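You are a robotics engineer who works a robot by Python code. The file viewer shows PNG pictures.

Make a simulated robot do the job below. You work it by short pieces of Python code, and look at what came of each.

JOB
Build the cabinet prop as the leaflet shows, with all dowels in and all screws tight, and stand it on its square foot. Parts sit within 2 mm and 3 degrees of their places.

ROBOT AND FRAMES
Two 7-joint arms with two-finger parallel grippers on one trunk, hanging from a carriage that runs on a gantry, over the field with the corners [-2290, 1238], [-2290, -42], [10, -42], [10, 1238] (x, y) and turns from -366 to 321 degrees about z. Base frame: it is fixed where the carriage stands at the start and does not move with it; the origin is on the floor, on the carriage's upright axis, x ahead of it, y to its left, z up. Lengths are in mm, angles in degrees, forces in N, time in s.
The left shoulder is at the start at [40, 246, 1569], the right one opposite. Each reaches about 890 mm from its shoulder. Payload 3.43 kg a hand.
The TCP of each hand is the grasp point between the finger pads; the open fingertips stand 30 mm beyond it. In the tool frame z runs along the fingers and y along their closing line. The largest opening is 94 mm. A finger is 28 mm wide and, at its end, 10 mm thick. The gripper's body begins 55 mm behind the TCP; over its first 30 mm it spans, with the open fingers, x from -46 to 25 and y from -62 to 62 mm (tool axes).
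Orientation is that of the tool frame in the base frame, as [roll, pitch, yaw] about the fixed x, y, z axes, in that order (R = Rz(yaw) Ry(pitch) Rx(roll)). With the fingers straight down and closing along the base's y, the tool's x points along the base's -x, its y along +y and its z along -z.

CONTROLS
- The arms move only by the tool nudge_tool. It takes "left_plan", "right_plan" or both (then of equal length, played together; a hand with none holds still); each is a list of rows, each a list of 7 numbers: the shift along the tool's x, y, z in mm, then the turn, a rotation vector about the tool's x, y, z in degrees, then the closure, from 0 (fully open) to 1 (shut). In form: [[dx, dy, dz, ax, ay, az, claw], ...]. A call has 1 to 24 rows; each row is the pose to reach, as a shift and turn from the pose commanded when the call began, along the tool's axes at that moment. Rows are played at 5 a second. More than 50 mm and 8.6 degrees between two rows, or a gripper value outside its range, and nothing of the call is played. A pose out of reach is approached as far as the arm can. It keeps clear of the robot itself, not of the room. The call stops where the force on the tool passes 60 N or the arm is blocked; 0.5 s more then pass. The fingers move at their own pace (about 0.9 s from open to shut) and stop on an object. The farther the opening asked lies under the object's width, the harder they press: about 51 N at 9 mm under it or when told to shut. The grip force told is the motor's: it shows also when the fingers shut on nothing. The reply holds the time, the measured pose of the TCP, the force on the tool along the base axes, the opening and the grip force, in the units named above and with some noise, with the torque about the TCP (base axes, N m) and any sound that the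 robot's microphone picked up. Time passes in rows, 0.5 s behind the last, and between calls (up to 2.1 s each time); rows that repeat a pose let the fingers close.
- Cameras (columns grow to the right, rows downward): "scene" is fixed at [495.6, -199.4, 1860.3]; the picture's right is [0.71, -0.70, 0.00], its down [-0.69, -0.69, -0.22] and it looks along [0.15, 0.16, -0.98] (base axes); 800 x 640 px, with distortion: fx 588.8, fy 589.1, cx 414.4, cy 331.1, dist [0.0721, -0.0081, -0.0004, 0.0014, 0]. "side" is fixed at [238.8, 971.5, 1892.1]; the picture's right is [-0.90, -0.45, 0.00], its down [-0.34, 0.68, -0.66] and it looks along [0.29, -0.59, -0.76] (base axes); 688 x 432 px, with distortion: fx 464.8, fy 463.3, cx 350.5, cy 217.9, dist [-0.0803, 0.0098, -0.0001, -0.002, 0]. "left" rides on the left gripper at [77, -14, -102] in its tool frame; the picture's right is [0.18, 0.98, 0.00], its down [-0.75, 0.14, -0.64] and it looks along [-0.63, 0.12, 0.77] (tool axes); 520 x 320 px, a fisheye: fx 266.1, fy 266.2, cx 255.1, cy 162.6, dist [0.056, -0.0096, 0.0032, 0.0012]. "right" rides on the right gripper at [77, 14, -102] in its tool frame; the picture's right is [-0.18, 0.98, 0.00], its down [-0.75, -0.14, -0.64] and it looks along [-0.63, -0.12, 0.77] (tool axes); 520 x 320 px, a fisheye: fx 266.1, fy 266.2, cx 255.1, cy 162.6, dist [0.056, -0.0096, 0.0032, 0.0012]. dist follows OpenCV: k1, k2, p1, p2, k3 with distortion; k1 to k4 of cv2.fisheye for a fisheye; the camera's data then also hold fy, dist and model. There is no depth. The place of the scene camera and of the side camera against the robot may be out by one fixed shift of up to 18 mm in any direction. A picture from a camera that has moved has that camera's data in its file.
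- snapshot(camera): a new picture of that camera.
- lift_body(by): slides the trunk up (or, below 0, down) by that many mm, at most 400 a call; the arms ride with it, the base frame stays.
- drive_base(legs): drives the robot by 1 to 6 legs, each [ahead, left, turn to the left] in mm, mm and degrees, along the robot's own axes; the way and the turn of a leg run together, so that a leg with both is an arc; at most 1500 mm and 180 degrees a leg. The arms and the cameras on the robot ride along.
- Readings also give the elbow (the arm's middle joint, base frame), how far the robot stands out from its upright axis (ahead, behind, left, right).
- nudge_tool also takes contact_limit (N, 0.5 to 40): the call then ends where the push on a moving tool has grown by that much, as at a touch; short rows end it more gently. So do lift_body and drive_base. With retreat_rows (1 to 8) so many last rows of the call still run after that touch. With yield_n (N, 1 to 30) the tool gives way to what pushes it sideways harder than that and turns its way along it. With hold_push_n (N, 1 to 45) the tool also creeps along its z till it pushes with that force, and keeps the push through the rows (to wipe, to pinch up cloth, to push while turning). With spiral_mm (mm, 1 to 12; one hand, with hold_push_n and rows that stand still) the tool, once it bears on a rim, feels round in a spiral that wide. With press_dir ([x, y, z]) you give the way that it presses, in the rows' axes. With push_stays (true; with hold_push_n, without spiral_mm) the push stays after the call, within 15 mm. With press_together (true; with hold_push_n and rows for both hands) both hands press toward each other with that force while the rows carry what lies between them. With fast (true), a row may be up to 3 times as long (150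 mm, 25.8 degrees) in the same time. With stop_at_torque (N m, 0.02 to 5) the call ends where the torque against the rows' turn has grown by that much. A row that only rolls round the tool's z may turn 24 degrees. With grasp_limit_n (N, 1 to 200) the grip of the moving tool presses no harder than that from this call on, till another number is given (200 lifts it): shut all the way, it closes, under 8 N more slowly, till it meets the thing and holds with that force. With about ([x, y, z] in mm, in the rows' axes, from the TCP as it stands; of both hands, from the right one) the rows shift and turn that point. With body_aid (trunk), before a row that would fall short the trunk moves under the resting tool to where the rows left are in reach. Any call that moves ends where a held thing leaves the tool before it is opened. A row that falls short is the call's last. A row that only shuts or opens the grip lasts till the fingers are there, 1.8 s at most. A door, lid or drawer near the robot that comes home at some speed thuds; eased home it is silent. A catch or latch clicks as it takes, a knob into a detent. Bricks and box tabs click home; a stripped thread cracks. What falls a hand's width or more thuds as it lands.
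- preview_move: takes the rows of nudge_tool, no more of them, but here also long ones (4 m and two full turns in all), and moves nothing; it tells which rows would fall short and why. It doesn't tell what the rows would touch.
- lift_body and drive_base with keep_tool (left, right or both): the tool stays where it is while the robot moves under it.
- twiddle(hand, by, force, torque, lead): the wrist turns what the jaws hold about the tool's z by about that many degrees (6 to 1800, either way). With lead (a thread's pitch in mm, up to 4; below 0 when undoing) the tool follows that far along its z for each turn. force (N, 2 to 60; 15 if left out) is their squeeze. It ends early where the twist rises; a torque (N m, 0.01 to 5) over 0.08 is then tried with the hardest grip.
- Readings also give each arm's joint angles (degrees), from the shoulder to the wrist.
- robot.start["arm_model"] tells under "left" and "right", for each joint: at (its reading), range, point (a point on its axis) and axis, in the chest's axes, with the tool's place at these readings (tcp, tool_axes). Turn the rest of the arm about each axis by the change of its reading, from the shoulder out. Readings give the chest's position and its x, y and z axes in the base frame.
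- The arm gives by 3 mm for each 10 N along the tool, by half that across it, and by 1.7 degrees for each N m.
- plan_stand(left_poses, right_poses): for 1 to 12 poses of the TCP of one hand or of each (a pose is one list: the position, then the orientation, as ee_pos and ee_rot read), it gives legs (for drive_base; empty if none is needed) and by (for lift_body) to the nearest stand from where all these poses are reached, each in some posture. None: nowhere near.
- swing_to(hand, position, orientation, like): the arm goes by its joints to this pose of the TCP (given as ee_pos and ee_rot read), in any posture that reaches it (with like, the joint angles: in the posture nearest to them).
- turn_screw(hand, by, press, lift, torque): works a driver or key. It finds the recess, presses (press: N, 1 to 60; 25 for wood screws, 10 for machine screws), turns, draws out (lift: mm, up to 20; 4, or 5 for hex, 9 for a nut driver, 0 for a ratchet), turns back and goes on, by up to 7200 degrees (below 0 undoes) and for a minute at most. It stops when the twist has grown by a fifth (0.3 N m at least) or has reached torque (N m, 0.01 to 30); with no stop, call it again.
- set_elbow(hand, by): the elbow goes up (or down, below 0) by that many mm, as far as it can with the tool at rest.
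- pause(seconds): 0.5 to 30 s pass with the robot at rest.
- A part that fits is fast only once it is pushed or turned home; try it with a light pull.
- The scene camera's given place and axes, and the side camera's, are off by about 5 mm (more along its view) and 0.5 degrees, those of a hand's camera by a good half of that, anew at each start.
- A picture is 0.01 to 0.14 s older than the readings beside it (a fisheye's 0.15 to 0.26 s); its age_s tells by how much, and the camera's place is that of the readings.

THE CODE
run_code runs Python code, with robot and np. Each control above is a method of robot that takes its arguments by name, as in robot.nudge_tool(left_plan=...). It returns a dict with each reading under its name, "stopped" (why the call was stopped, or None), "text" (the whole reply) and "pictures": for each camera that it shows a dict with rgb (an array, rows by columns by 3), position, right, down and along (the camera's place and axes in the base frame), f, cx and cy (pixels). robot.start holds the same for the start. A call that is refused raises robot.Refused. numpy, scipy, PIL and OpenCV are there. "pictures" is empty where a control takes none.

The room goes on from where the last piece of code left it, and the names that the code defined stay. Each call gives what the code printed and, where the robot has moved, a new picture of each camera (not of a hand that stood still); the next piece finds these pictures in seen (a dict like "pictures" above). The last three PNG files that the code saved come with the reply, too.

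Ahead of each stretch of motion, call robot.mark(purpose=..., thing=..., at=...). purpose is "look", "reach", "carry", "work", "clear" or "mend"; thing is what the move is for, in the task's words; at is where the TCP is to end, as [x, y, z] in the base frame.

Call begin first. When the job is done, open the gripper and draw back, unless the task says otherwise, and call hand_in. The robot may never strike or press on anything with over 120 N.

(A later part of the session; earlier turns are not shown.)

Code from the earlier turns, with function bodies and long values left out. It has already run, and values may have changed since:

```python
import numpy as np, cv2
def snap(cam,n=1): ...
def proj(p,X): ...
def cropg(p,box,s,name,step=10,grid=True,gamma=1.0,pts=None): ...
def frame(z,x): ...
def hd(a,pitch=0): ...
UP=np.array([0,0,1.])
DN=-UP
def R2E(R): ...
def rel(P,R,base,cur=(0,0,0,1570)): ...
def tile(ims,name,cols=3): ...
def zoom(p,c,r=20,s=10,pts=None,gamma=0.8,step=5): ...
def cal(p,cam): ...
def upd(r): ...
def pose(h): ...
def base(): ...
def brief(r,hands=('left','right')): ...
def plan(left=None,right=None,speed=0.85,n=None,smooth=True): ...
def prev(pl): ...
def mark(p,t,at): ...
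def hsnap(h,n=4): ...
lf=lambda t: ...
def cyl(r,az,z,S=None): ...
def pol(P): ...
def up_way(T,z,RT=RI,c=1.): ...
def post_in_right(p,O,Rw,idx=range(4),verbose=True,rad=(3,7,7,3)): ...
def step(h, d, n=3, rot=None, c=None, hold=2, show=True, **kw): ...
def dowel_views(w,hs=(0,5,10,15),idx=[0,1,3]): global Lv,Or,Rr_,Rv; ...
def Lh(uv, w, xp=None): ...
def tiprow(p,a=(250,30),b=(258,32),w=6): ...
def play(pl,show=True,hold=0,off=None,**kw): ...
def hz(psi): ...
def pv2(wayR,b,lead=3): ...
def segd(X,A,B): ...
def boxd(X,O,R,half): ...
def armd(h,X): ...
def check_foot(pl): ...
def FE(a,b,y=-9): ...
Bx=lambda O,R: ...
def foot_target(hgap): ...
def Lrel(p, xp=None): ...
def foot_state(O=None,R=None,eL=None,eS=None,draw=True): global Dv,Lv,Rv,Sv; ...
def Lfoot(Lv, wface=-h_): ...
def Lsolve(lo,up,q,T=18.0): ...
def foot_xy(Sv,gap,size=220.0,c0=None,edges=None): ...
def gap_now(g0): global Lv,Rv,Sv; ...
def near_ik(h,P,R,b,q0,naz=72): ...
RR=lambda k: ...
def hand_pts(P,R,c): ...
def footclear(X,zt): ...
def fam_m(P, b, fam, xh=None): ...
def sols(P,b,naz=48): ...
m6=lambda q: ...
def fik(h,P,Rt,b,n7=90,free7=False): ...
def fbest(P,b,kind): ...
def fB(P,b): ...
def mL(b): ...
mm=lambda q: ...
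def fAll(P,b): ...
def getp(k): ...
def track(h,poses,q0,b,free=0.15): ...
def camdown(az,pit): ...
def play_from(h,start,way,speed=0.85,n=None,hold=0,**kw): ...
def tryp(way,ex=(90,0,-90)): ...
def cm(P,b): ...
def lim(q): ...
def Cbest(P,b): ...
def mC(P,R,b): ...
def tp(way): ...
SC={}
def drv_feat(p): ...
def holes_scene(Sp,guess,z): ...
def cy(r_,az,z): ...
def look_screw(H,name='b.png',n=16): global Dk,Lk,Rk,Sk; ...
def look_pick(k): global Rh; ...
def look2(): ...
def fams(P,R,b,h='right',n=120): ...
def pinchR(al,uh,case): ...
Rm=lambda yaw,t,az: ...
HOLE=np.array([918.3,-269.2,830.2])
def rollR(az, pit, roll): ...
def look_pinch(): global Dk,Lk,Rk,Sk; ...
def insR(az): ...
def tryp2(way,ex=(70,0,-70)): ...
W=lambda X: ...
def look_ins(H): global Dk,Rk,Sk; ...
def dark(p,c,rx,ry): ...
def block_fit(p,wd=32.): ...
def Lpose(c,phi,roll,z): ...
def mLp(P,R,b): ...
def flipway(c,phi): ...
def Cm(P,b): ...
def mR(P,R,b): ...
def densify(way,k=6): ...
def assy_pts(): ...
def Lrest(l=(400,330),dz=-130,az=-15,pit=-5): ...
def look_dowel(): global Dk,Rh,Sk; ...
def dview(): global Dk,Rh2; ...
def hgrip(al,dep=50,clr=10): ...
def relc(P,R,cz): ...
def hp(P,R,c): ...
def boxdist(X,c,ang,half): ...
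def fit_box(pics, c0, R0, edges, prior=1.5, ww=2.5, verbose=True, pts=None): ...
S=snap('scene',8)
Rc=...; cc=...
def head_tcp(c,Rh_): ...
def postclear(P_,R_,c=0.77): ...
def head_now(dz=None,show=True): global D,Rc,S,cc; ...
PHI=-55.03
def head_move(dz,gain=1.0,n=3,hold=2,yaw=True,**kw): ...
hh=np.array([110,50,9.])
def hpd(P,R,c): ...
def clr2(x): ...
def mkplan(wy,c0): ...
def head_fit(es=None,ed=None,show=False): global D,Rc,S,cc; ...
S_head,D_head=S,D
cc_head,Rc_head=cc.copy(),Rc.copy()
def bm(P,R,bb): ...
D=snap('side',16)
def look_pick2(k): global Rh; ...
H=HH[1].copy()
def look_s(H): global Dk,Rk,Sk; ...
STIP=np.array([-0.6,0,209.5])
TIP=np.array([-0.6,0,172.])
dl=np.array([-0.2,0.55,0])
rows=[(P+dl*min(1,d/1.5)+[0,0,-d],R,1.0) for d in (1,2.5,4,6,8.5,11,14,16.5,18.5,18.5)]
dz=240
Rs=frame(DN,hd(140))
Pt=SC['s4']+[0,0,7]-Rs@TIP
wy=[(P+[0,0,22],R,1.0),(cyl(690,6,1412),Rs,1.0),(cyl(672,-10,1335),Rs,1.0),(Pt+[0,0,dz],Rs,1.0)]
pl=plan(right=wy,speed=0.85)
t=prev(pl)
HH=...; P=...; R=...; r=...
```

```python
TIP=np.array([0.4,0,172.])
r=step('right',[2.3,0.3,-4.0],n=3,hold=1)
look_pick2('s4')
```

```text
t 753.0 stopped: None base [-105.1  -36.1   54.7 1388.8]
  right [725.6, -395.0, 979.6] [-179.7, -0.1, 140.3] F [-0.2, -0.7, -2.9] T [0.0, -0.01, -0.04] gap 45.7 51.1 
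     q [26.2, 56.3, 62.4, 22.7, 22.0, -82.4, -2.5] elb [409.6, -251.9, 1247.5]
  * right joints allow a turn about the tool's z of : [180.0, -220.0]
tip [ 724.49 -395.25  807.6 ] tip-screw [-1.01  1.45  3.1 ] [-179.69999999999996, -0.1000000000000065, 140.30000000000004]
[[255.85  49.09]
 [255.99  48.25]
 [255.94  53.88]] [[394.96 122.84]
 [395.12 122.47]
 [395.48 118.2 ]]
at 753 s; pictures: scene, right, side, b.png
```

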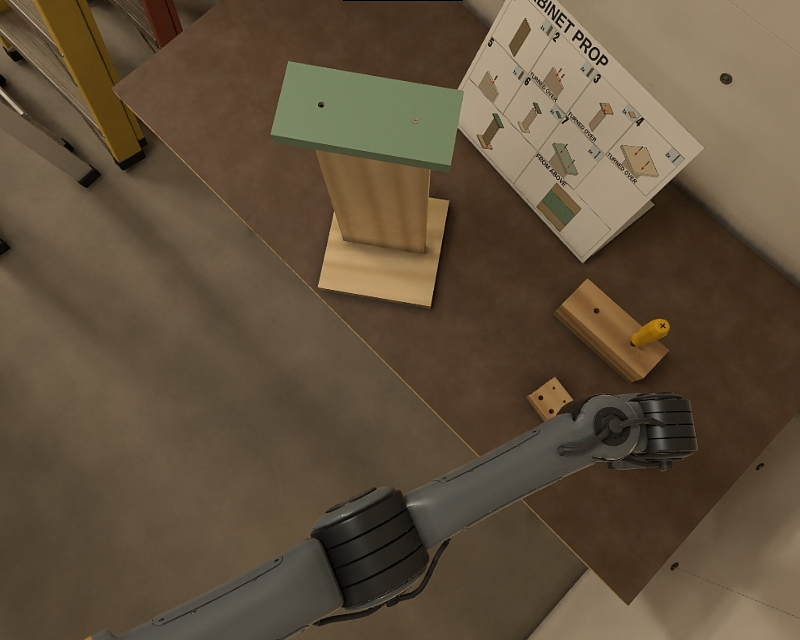

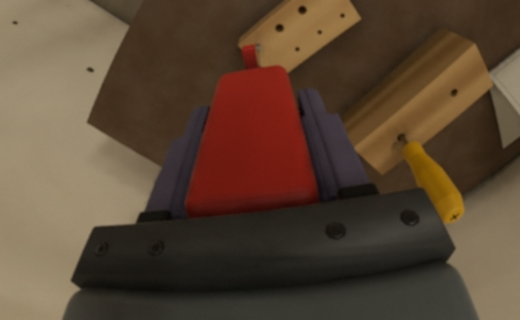

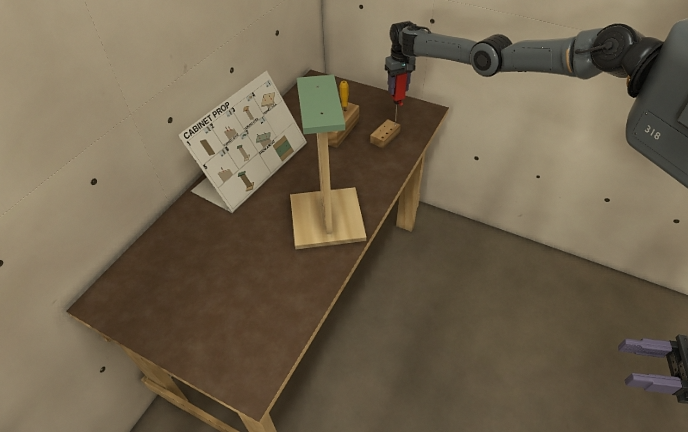

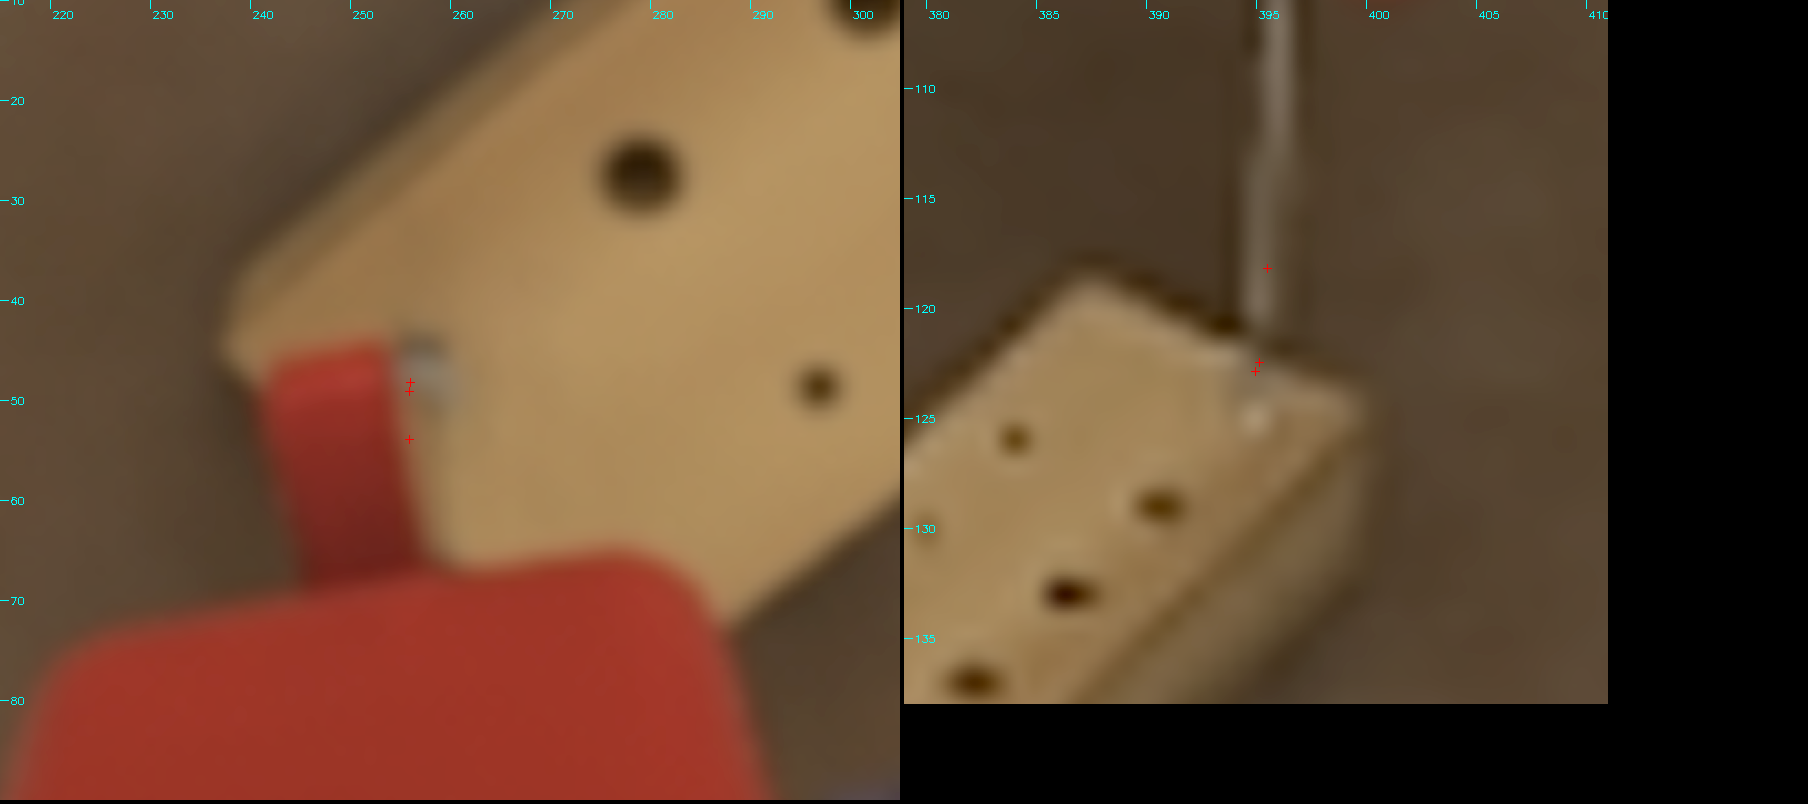

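```python
mark('work','screw onto the bit',pose('right')[0]+[0,0,15])
r=upd(robot.turn_screw(hand='right',by=360,press=5,lift=20));brief(r,['right'])
Rh=hsnap('right',6);Dk=snap('side',12);qd=cal(Dk,'side');P,R=pose('right');pts=[P+R@TIP,P+R@STIP,SC['s4']]
tile([cropg(Rh,(215,10,305,90),10,None,pts=proj(cal(Rh,'right'),pts),gamma=0.8),zoom(Dk,proj(qd,pts)[1],16,22,pts=proj(qd,pts))],'b.png',2)
```

```text
t 782.1 stopped: None base [-105.1  -36.1   54.7 1388.8]
  right [725.4, -395.5, 992.3] [-179.7, 0.3, 140.2] F [0.6, 0.4, -3.7] T [0.01, -0.01, 0.02] gap 45.7 51.0 
     q [24.8, 54.4, 62.1, 28.5, 25.9, -85.9, -5.6] elb [403.6, -243.5, 1233.0]
  * left_mean force : [0.06, -0.08, -0.12]
  * right_mean force : [-0.3, -0.08, -3.23]
  * turned : 0.0
at 782 s; pictures: scene, right, side, b.png
```

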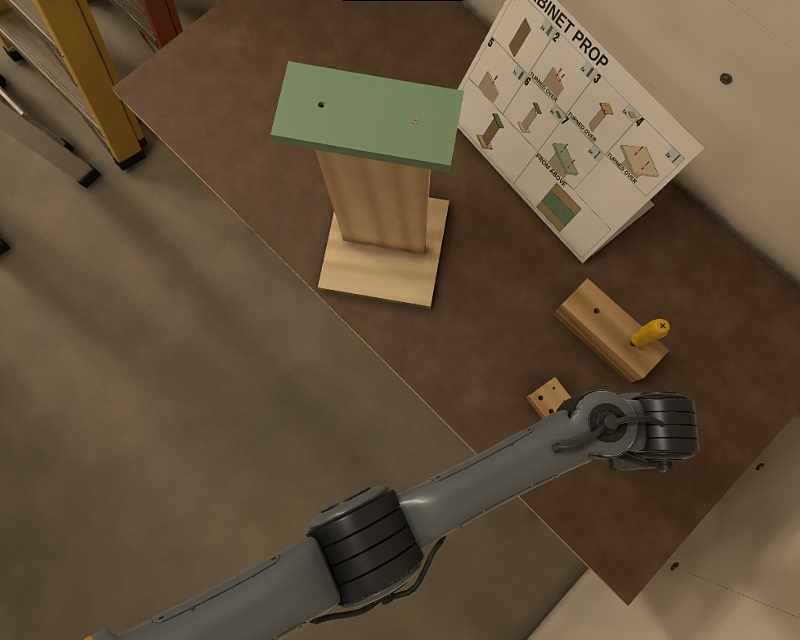

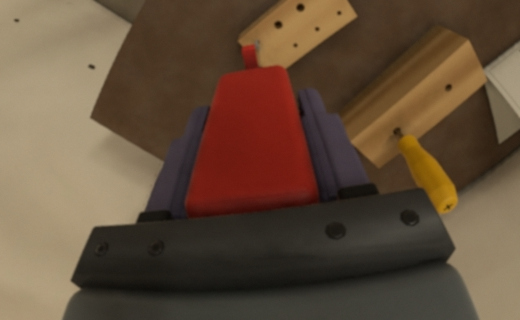

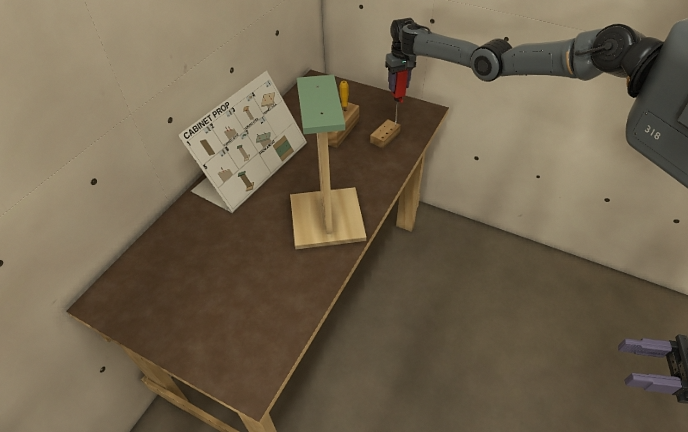

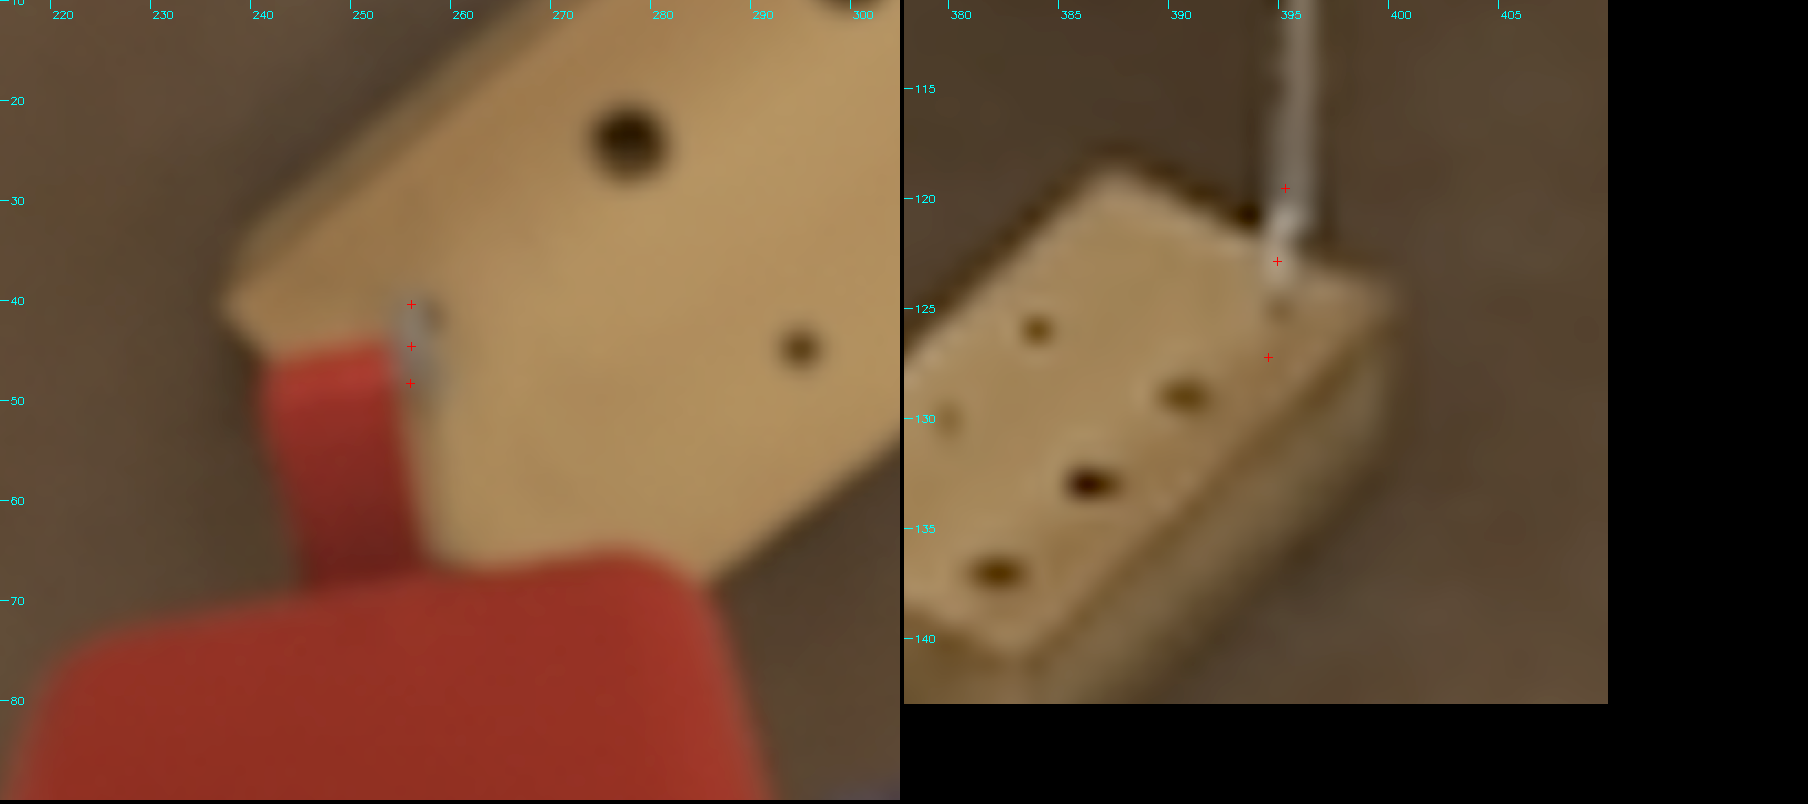

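```python
H=HH[0].copy();H[2]=1215.8
mark('carry','screw to the green head',H+[0,0,213])
r=upd(robot.lift_body(by=237));brief(r,['right'])
Rh=hsnap('right',6);Dk=snap('side',10);qd=cal(Dk,'side');P,R=pose('right');pts=[P+R@TIP,P+R@STIP]
tile([cropg(Rh,(235,25,280,75),12,None,step=5,pts=proj(cal(Rh,'right'),pts),gamma=0.8),zoom(Dk,proj(qd,pts)[0],16,18,pts=proj(qd,pts))],'a.png',2)
STIP=np.array([-0.2,0,209.5])
Rs=frame(DN,hd(142));Pt=H+[0,0,6]-Rs@STIP
print(pol(P),pol(Pt))
wy=[(cyl(672,-9,1350),Rs,1.0),(cyl(686,6,1440),Rs,1.0),(cyl(684,17,1445),Rs,1.0),(Pt+[6,-10,6],Rs,1.0),(Pt,Rs,1.0)]
pl=plan(right=wy,speed=0.75);t=prev(pl);print(len(pl['right']),t)
dd=[int(boxdist((a+b_@STIP)[None],cc_head,PHI,hh)) for a,b_,c in pl['right']];print(dd)
if 'every row is in reach' in t and min(dd)>=5:
    r=play(pl,hold=2);look_s(H)
```

```text
t 785.5 stopped: None base [-105.1  -36.1   54.7 1624.6]
  right [726.2, -393.8, 1228.9] [-179.7, 0.3, 140.2] F [0.6, -0.7, -3.0] T [0.0, -0.02, -0.02] gap 45.7 50.8 
     q [24.9, 54.5, 61.9, 28.4, 25.7, -86.0, -5.3] elb [404.7, -244.9, 1473.5]
(np.float64(655.9709759239196), np.float64(-22.221167963562344)) (np.float64(671.3391933955677), np.float64(26.83107043989352))
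19 every row is in reach
[414, 387, 353, 319, 285, 251, 217, 184, 152, 120, 87, 55, 26, 19, 19, 18, 16, 12, 5]
t 790.0 stopped: None base [-105.1  -36.1   54.7 1624.7]
  right [716.3, 156.3, 1430.0] [180.0, 0.2, 142.1] F [0.1, -0.4, -4.1] T [-0.01, 0.01, 0.0] gap 45.7 51.3 
     q [67.6, 26.3, -1.4, 38.3, 32.1, -110.9, 38.3] elb [408.8, 6.9, 1537.6]
  * left_mean force : [0.16, 0.02, 0.28]
  * right_mean force : [-0.23, 0.38, -3.3]
  * right joints allow a turn about the tool's z of : [150.0, -30.0]
P [ 716.3  156.3 1430. ] [180.0, 0.2000000000000003, 142.10000000000002] tip-H [-1.13 -1.44  4.7 ]
right [[257.7, 38.67], [256.15, 39.92], [256.15, 48.18]]
scene [[321.13, 104.47], [320.67, 103.53], [314.96, 83.97]]
side [[321.45, 112.66], [322.05, 110.87], [321.44, 97.99]]
at 790 s; pictures: scene, right, left, side, a.png, b.png
```

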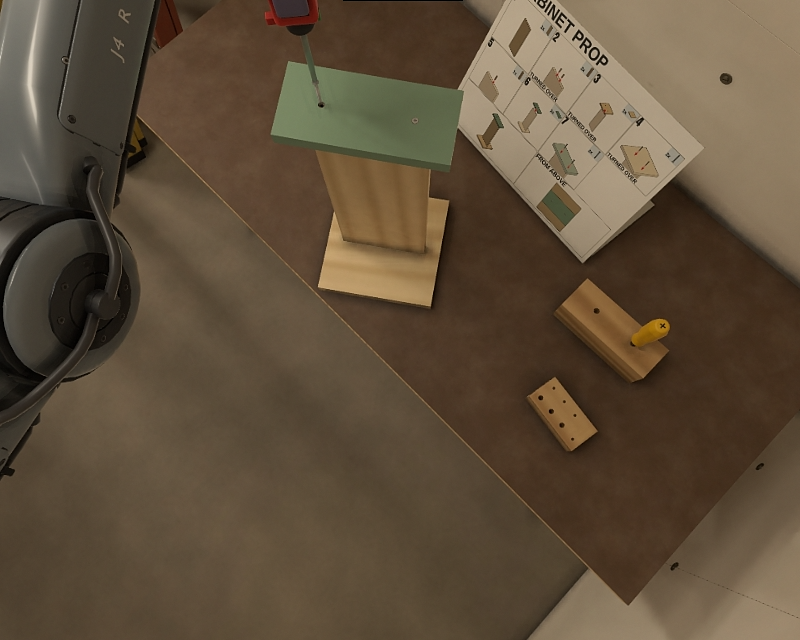

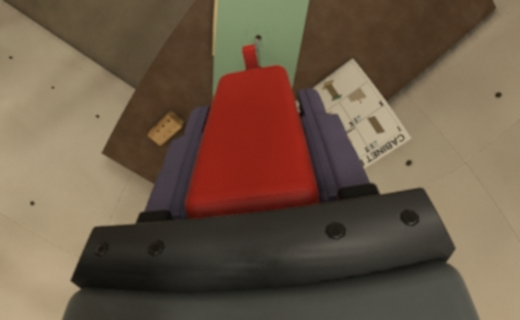

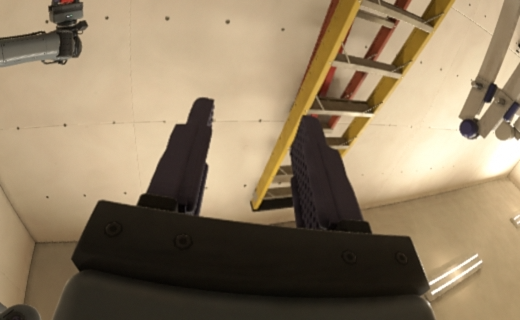

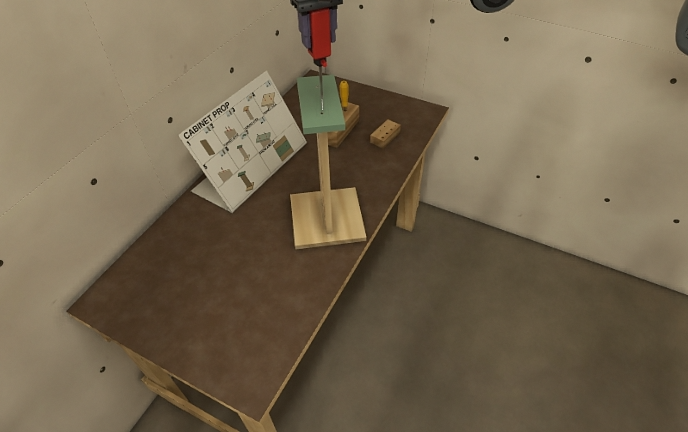

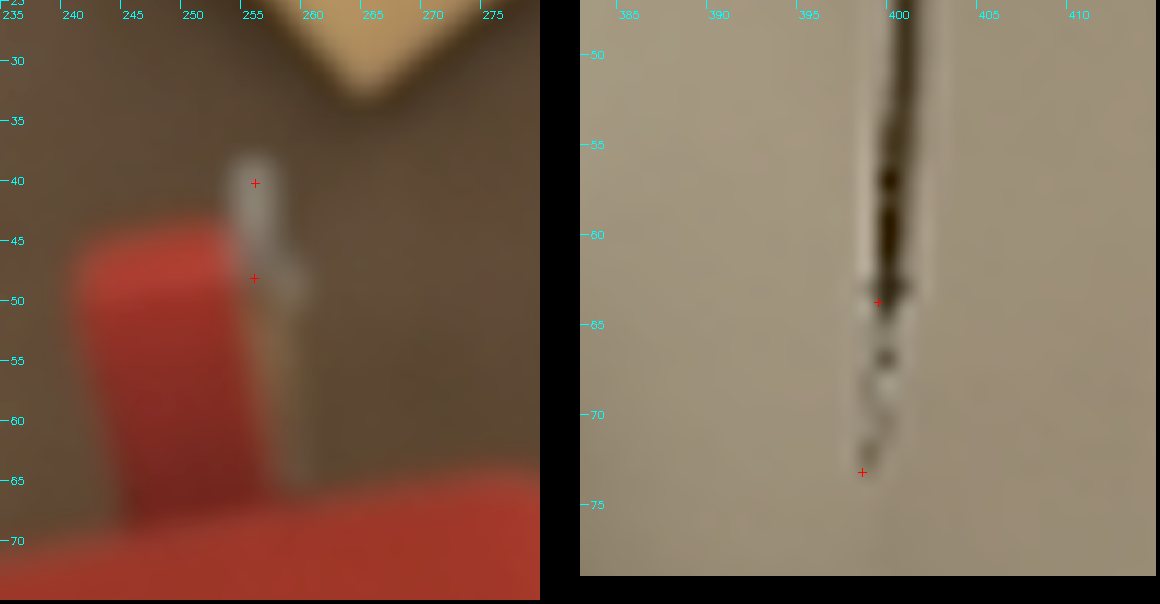

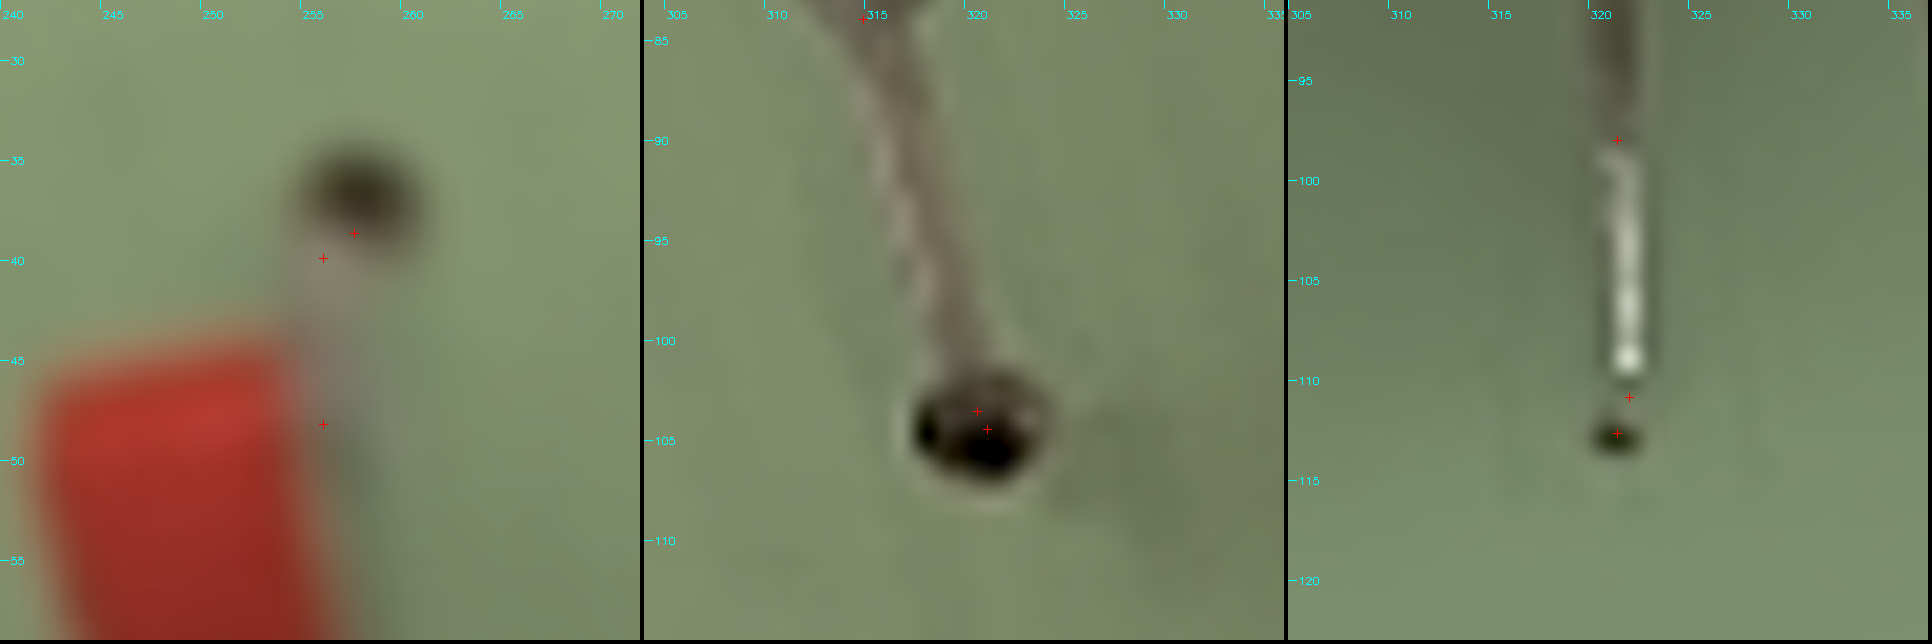

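```python
r=step('right',[0.9,1.25,-3],n=2,hold=2);look_s(H)
```

```text
t 790.9 stopped: None base [-105.1  -36.1   54.7 1624.7]
  right [717.7, 157.7, 1427.9] [180.0, 0.1, 142.1] F [-0.4, 0.6, -2.7] T [-0.01, 0.0, 0.04] gap 45.7 51.0 
     q [67.9, 26.1, -1.1, 37.4, 31.9, -110.1, 38.4] elb [408.7, 7.2, 1538.4]
  * left_mean force : [-0.17, 0.19, -0.19]
  * right_mean force : [0.0, -0.13, -3.51]
  * right joints allow a turn about the tool's z of : [150.0, -30.0]
P [ 717.7  157.7 1427.9] [180.0, 0.1000000000000065, 142.09999999999997] tip-H [-0.02  0.18  2.6 ]
right [[255.91, 39.37], [256.01, 39.79], [255.99, 48.07]]
scene [[321.13, 104.47], [320.68, 103.11], [315.05, 83.59]]
side [[321.45, 112.66], [321.37, 111.82], [320.73, 98.96]]
at 791 s; pictures: scene, right, side, b.png
```

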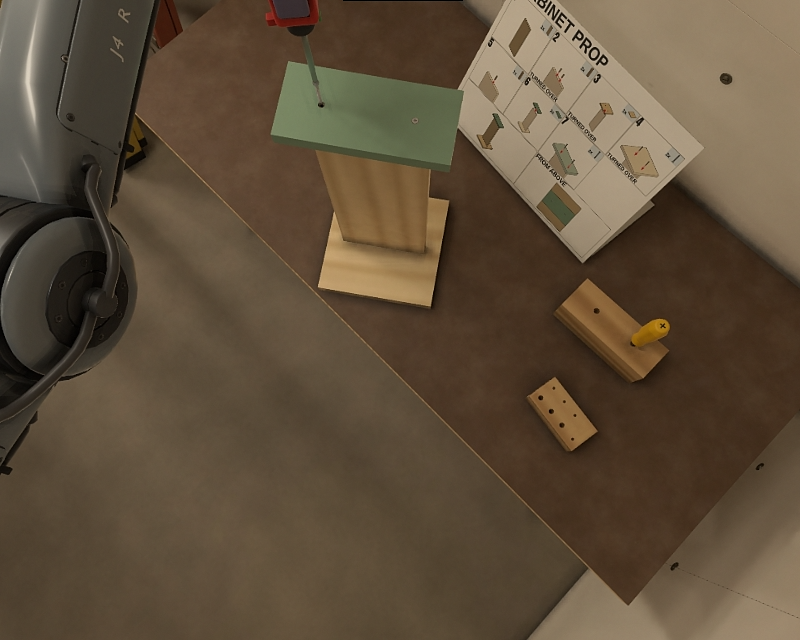

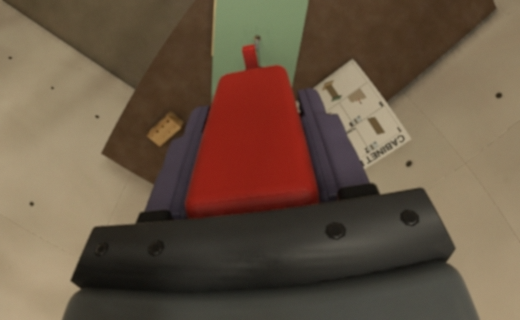

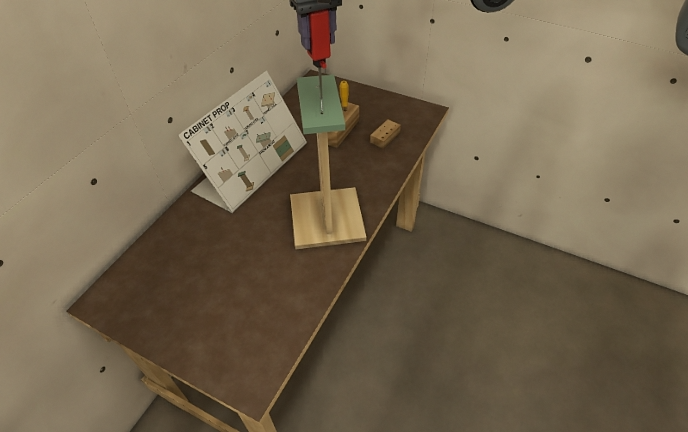

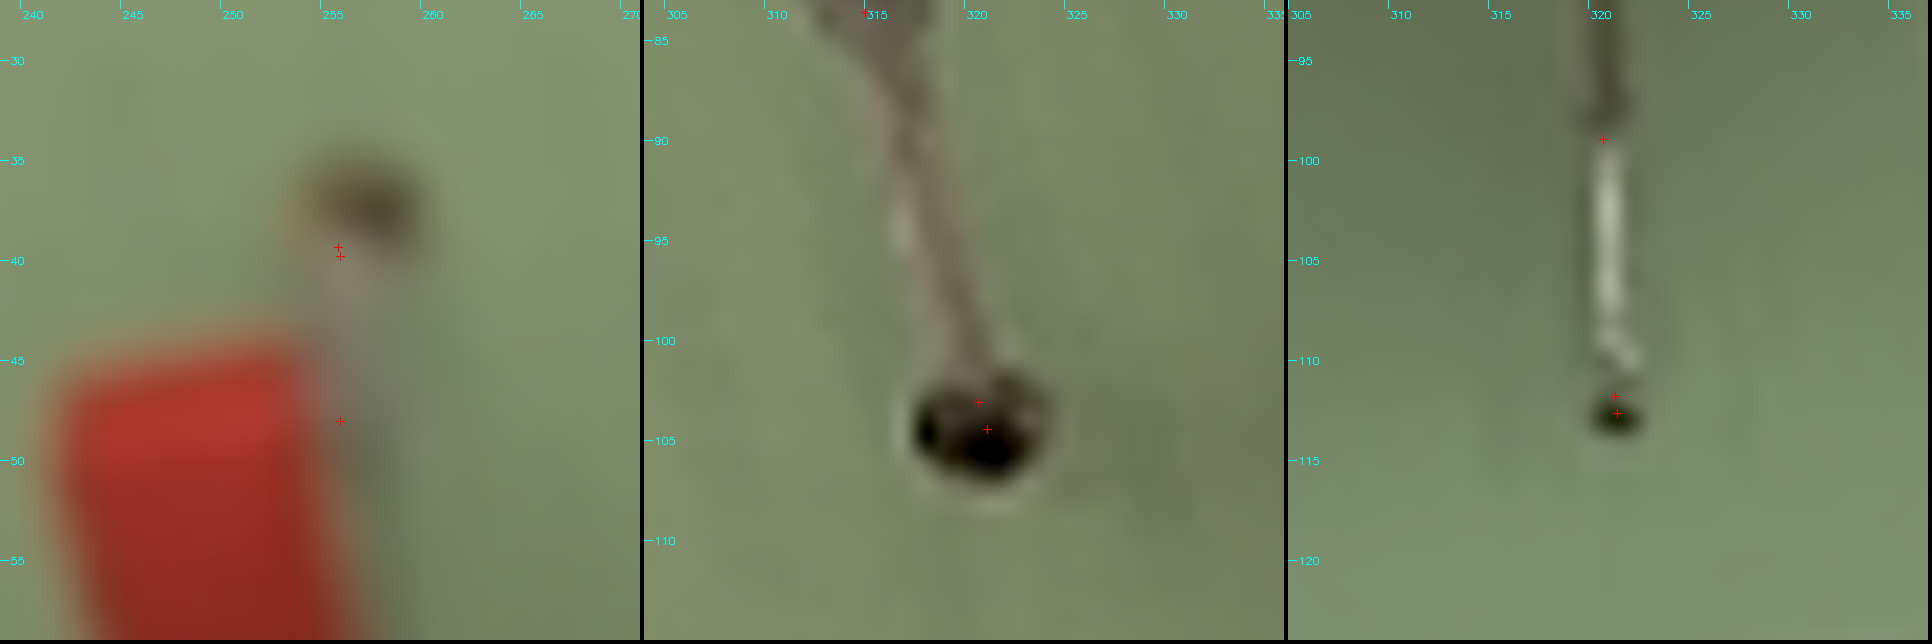

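```python
mark('work','second screw of the green head',H+[0,0,170])
P,R=pose('right');dl=0.35*hd(52)
rows=[(P+dl*min(1,d/1.5)+[0,0,-d],R,1.0) for d in (1,2.5,4,6,8.5,11.5,14.5,17.5,19.5,19.5)]
r=play({'right':rows},contact_limit=2.5);look_s(H)
```

```text
t 793.2 stopped: None base [-105.1  -36.1   54.7 1624.7]
  right [718.6, 156.5, 1409.5] [180.0, 0.2, 142.1] F [-0.4, -0.1, -3.6] T [-0.02, -0.01, -0.02] gap 45.7 50.8 
     q [66.8, 25.4, 0.4, 36.2, 31.8, -107.5, 38.3] elb [407.5, 5.4, 1530.9]
  * right joints allow a turn about the tool's z of : [150.0, -30.0]
P [ 718.6  156.5 1409.5] [180.0, 0.2000000000000003, 142.10000000000002] tip-H [  1.17  -1.24 -15.8 ]
right [[255.86, 42.26], [255.86, 40.25], [255.85, 48.52]]
scene [[321.13, 104.47], [324.45, 112.11], [319.12, 93.61]]
side [[321.45, 112.66], [321.58, 117.53], [320.96, 104.99]]
at 793 s; pictures: scene, right, side, b.png
```

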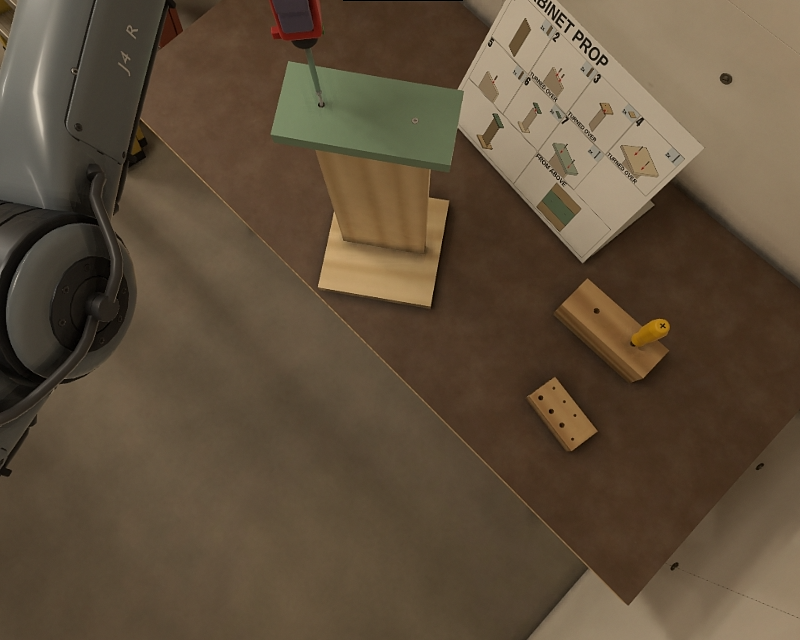

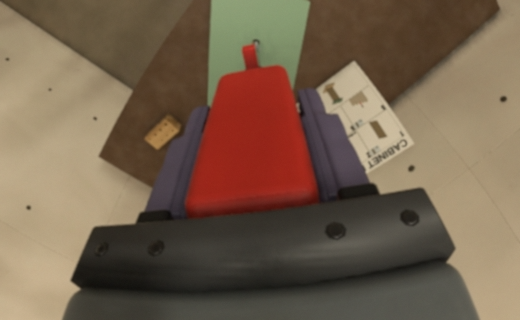

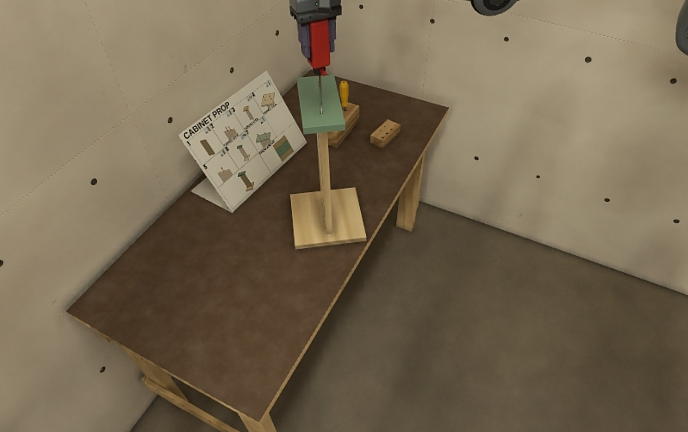

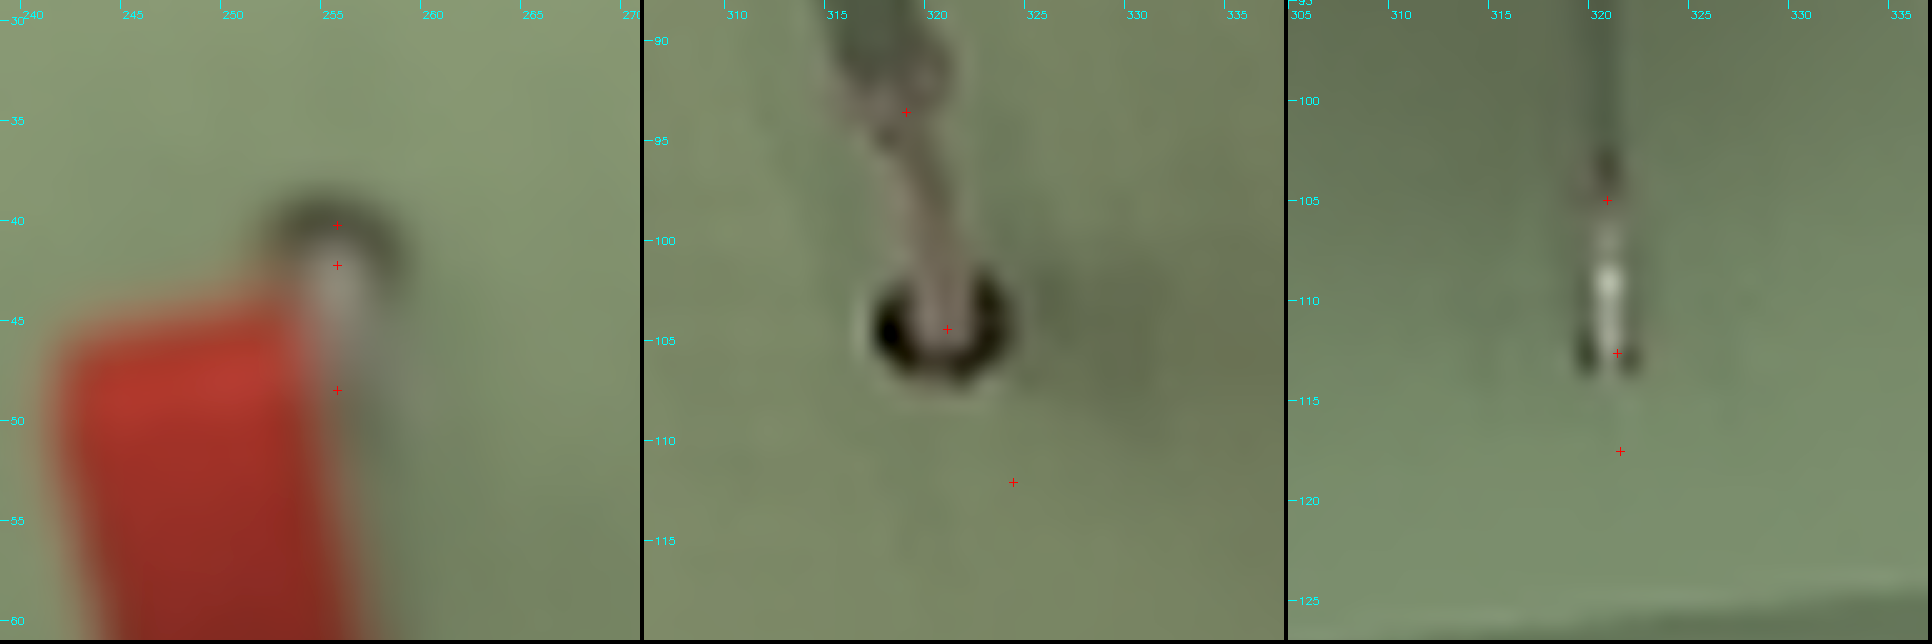

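```python
r=upd(robot.turn_screw(hand='right',by=7200,press=28,lift=4));brief(r,['right'])
print('TCP above surface',pose('right')[0][2]-H[2])
look_s(H)
```

```text
t 820.4 stopped: the driver has come to a stand: the screw is home, or wants a harder push base [-105.1  -36.1   54.7 1624.6]
  right [716.0, 155.8, 1384.9] [179.2, 0.5, 143.9] F [0.4, 1.0, -3.3] T [-0.01, -0.13, 0.01] gap 45.7 50.8 
     q [62.7, 24.8, 2.5, 39.7, 32.7, -106.2, 35.9] elb [400.0, 4.4, 1510.6]
  * turned : 0.0
TCP above surface 169.10000000000014
P [ 716.   155.8 1384.9] [179.2, 0.49999999999999434, 143.9] tip-H [  1.19  -0.2  -40.37]
right [[256.06, 49.09], [256.04, 40.14], [256.05, 48.45]]
scene [[321.13, 104.47], [326.74, 122.72], [321.62, 105.85]]
side [[321.45, 112.66], [321.83, 125.77], [321.47, 113.6]]
at 820 s; pictures: scene, right, side, b.png
```

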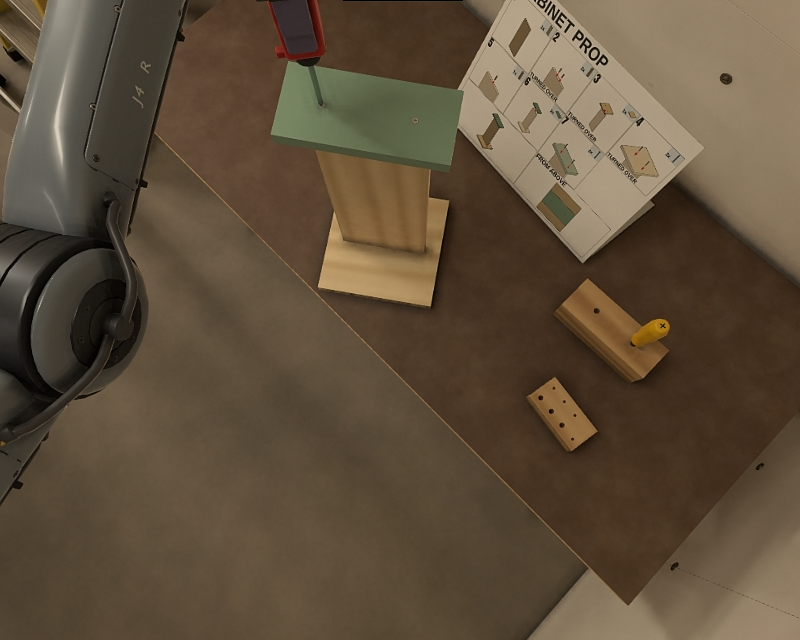

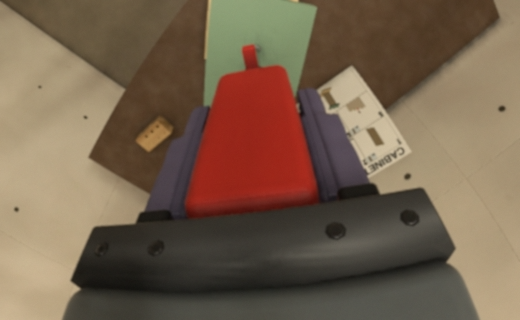

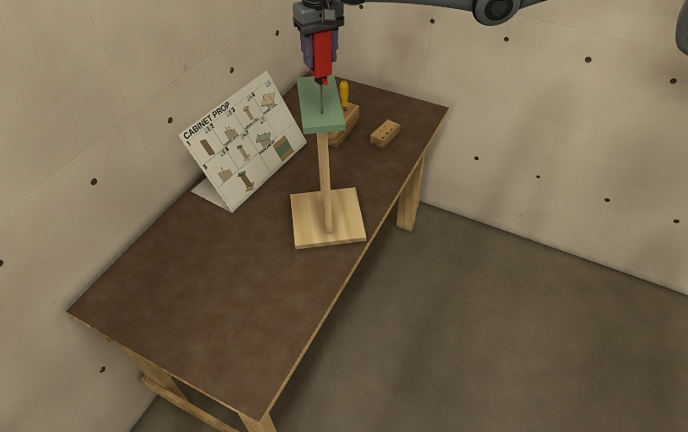

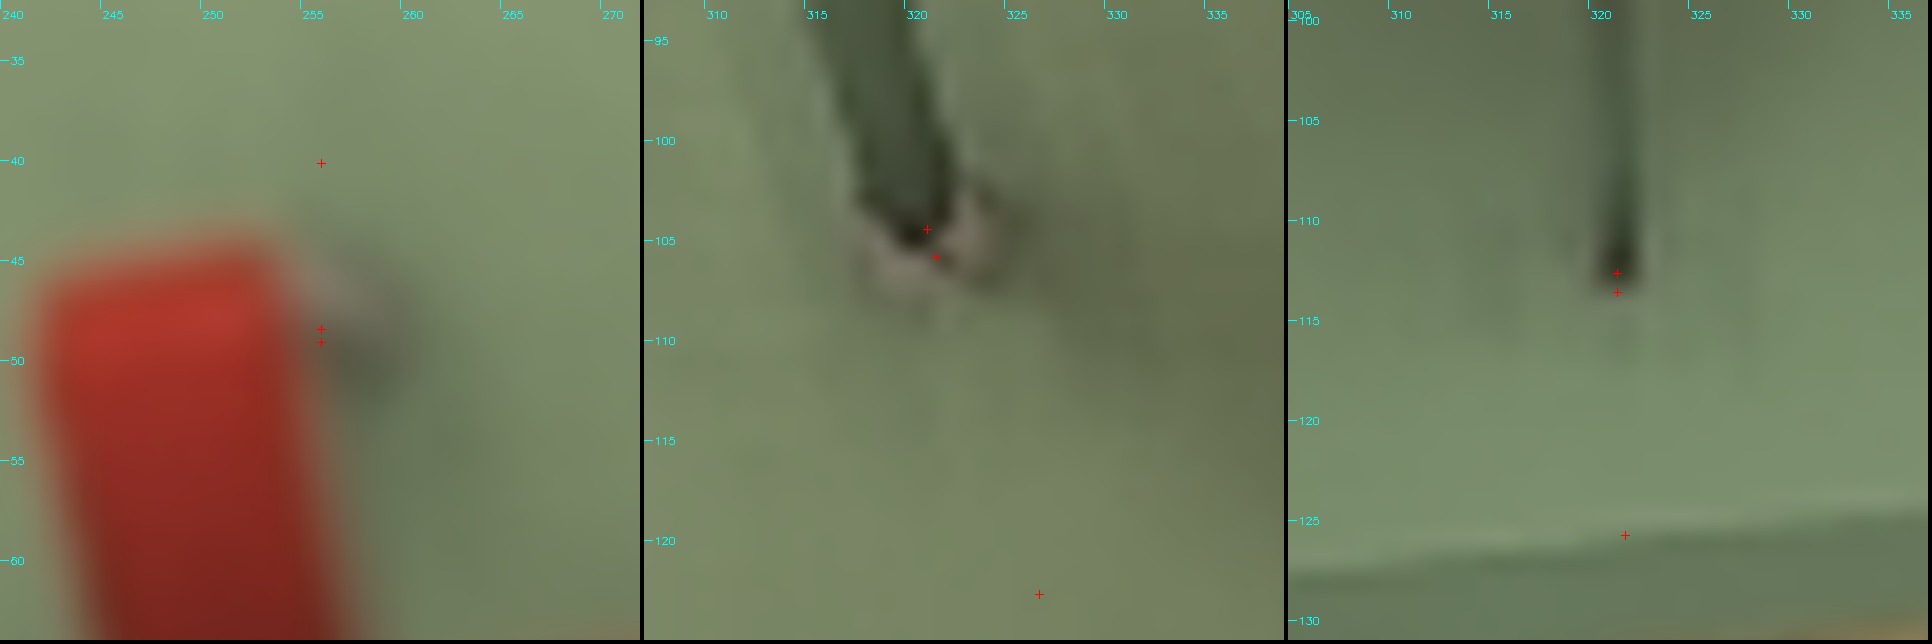

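```python
P,R=pose('right');b=base()
TIP=np.array([0.2,0,172.])
RDv=frame(DN,hd(179.5));BD=(12.3,-38.3,60.1,1272)
Pab=HOLE+[0,0,22]-RDv@TIP
Pl,Rl=rel(Pab,RDv,BD,cur=b);print(Pl,pol(Pl),R2E(Rl))
mark('carry','electric screwdriver back to its stand',[918.3,-269.2,937])
wy=[(P+[1,0,22],frame(DN,hd(143)),1.0),(cyl(680,17,1410),frame(DN,hd(143)),1.0),(cyl(688,3,1408),frame(DN,hd(152)),1.0),(Pl,Rl,1.0)]
pl=plan(right=wy,speed=0.85);t=prev(pl);print(len(pl['right']),t)
dd=[int(boxdist((a+b_@TIP)[None],cc_head,PHI,hh)) for a,b_,c in pl['right']];print(dd,np.round([x[0] for x in pl['right'][:3]]))
if 'every row is in reach' in t:
    r=play(pl)
    head_fit([(4,5,.05,.2),(4,5,.88,.98),(0,1,.05,.95),(1,2,.05,.5),(2,3,.05,.95),(3,0,.05,.95)],[(0,1,.05,.35),(2,3,.05,.95),(3,0,.1,.9),(1,2,.5,.95),(7,4,.05,.3),(7,4,.72,.95)])
    HH=cc+np.array([[-58,0,9],[58,0,9]])@Rc.T;print(HH)
    S=snap('scene',20);qs=cal(S,'scene');qd=cal(D,'side')
    def nongreen(p,c,r=6):
        x0,y0=int(round(c[0])),int(round(c[1]));im=p['flt'][y0-r:y0+r+1,x0-r:x0+r+1];g=(im[...,1]-im[...,0])/im.sum(2)
        bg=np.median(np.r_[g[0],g[-1],g[:,0],g[:,-1]]);wt=np.clip(bg-g-0.15*(bg-g.min()),0,None);yy,xx=np.mgrid[y0-r:y0+r+1,x0-r:x0+r+1]
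        return np.array([(wt*xx).sum(),(wt*yy).sum()])/wt.sum()
    for h in HH:
        uv=proj(qs,[h,h+UP]);c_=nongreen(S,uv[0]);d=uv[1]-uv[0];print(c_,uv[0],'height %.2f'%((c_-uv[0])@d/(d@d)))
    print('empty holes before',[nongreen(S_head,proj(qs,[h])[0])-proj(qs,[h])[0] for h in cc_head+np.array([[-58,0,9],[58,0,9]])@Rc_head.T])
    tile([zoom(S,proj(qs,[h])[0],10,20,pts=proj(qs,[h])) for h in HH]+[zoom(D,proj(qd,[h])[0],10,20) for h in HH],'a.png',4)
```

```text
[ 775.35 -351.26 1376.8 ] (np.float64(687.8277325128973), np.float64(-17.386588129685265)) [180.0, 0.0, 174.10000000000002]
15 every row is in reach
[13, 21, 21, 22, 22, 28, 61, 99, 138, 177, 216, 256, 295, 326, 342] [[ 716.  156. 1401.]
 [ 731.  133. 1409.]
 [ 751.   97. 1410.]]
t 824.0 stopped: None base [-105.1  -36.1   54.7 1625.2]
  right [774.7, -350.6, 1377.0] [-179.8, -0.3, 174.2] F [0.6, 0.8, -3.4] T [-0.03, 0.02, 0.0] gap 45.7 50.7 
     q [39.4, 63.2, 48.4, 30.1, -7.0, -99.9, -5.1] elb [432.8, -250.4, 1537.0]
  * right joints allow a turn about the tool's z of : [210.0, -190.0]
c [ 751.36  109.64 1206.83] yaw -55.13 slope u -0.15 v -0.28 bias 0.15
   [(0, 4, 5, -0.04, 0.16), (0, 4, 5, -0.02, 0.11), (0, 0, 1, 0.02, 0.12), (0, 1, 2, 0.08, 0.1), (0, 2, 3, -0.05, 0.11), (0, 3, 0, 0.05, 0.05), (1, 0, 1, 0.04, 0.17), (1, 2, 3, -0.03, 0.11), (1, 3, 0, -0.0, 0.14), (1, 1, 2, 0.02, 0.12), (1, 7, 4, -0.03, 0.15), (1, 7, 4, 0.25, 0.37)] []
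hole-HT  w 0.13 n -0.02 z 0.23
[[ 718.25  157.23 1215.98]
 [ 784.57   62.05 1215.67]]
[320.94 104.42] [321.13 104.31] height -0.12
[414.54 120.27] [414.71 120.25] height -0.03
empty holes before [array([-0.05,  0.84]), array([-0.44,  0.94])]
at 824 s; pictures: scene, right, side, a.png
```

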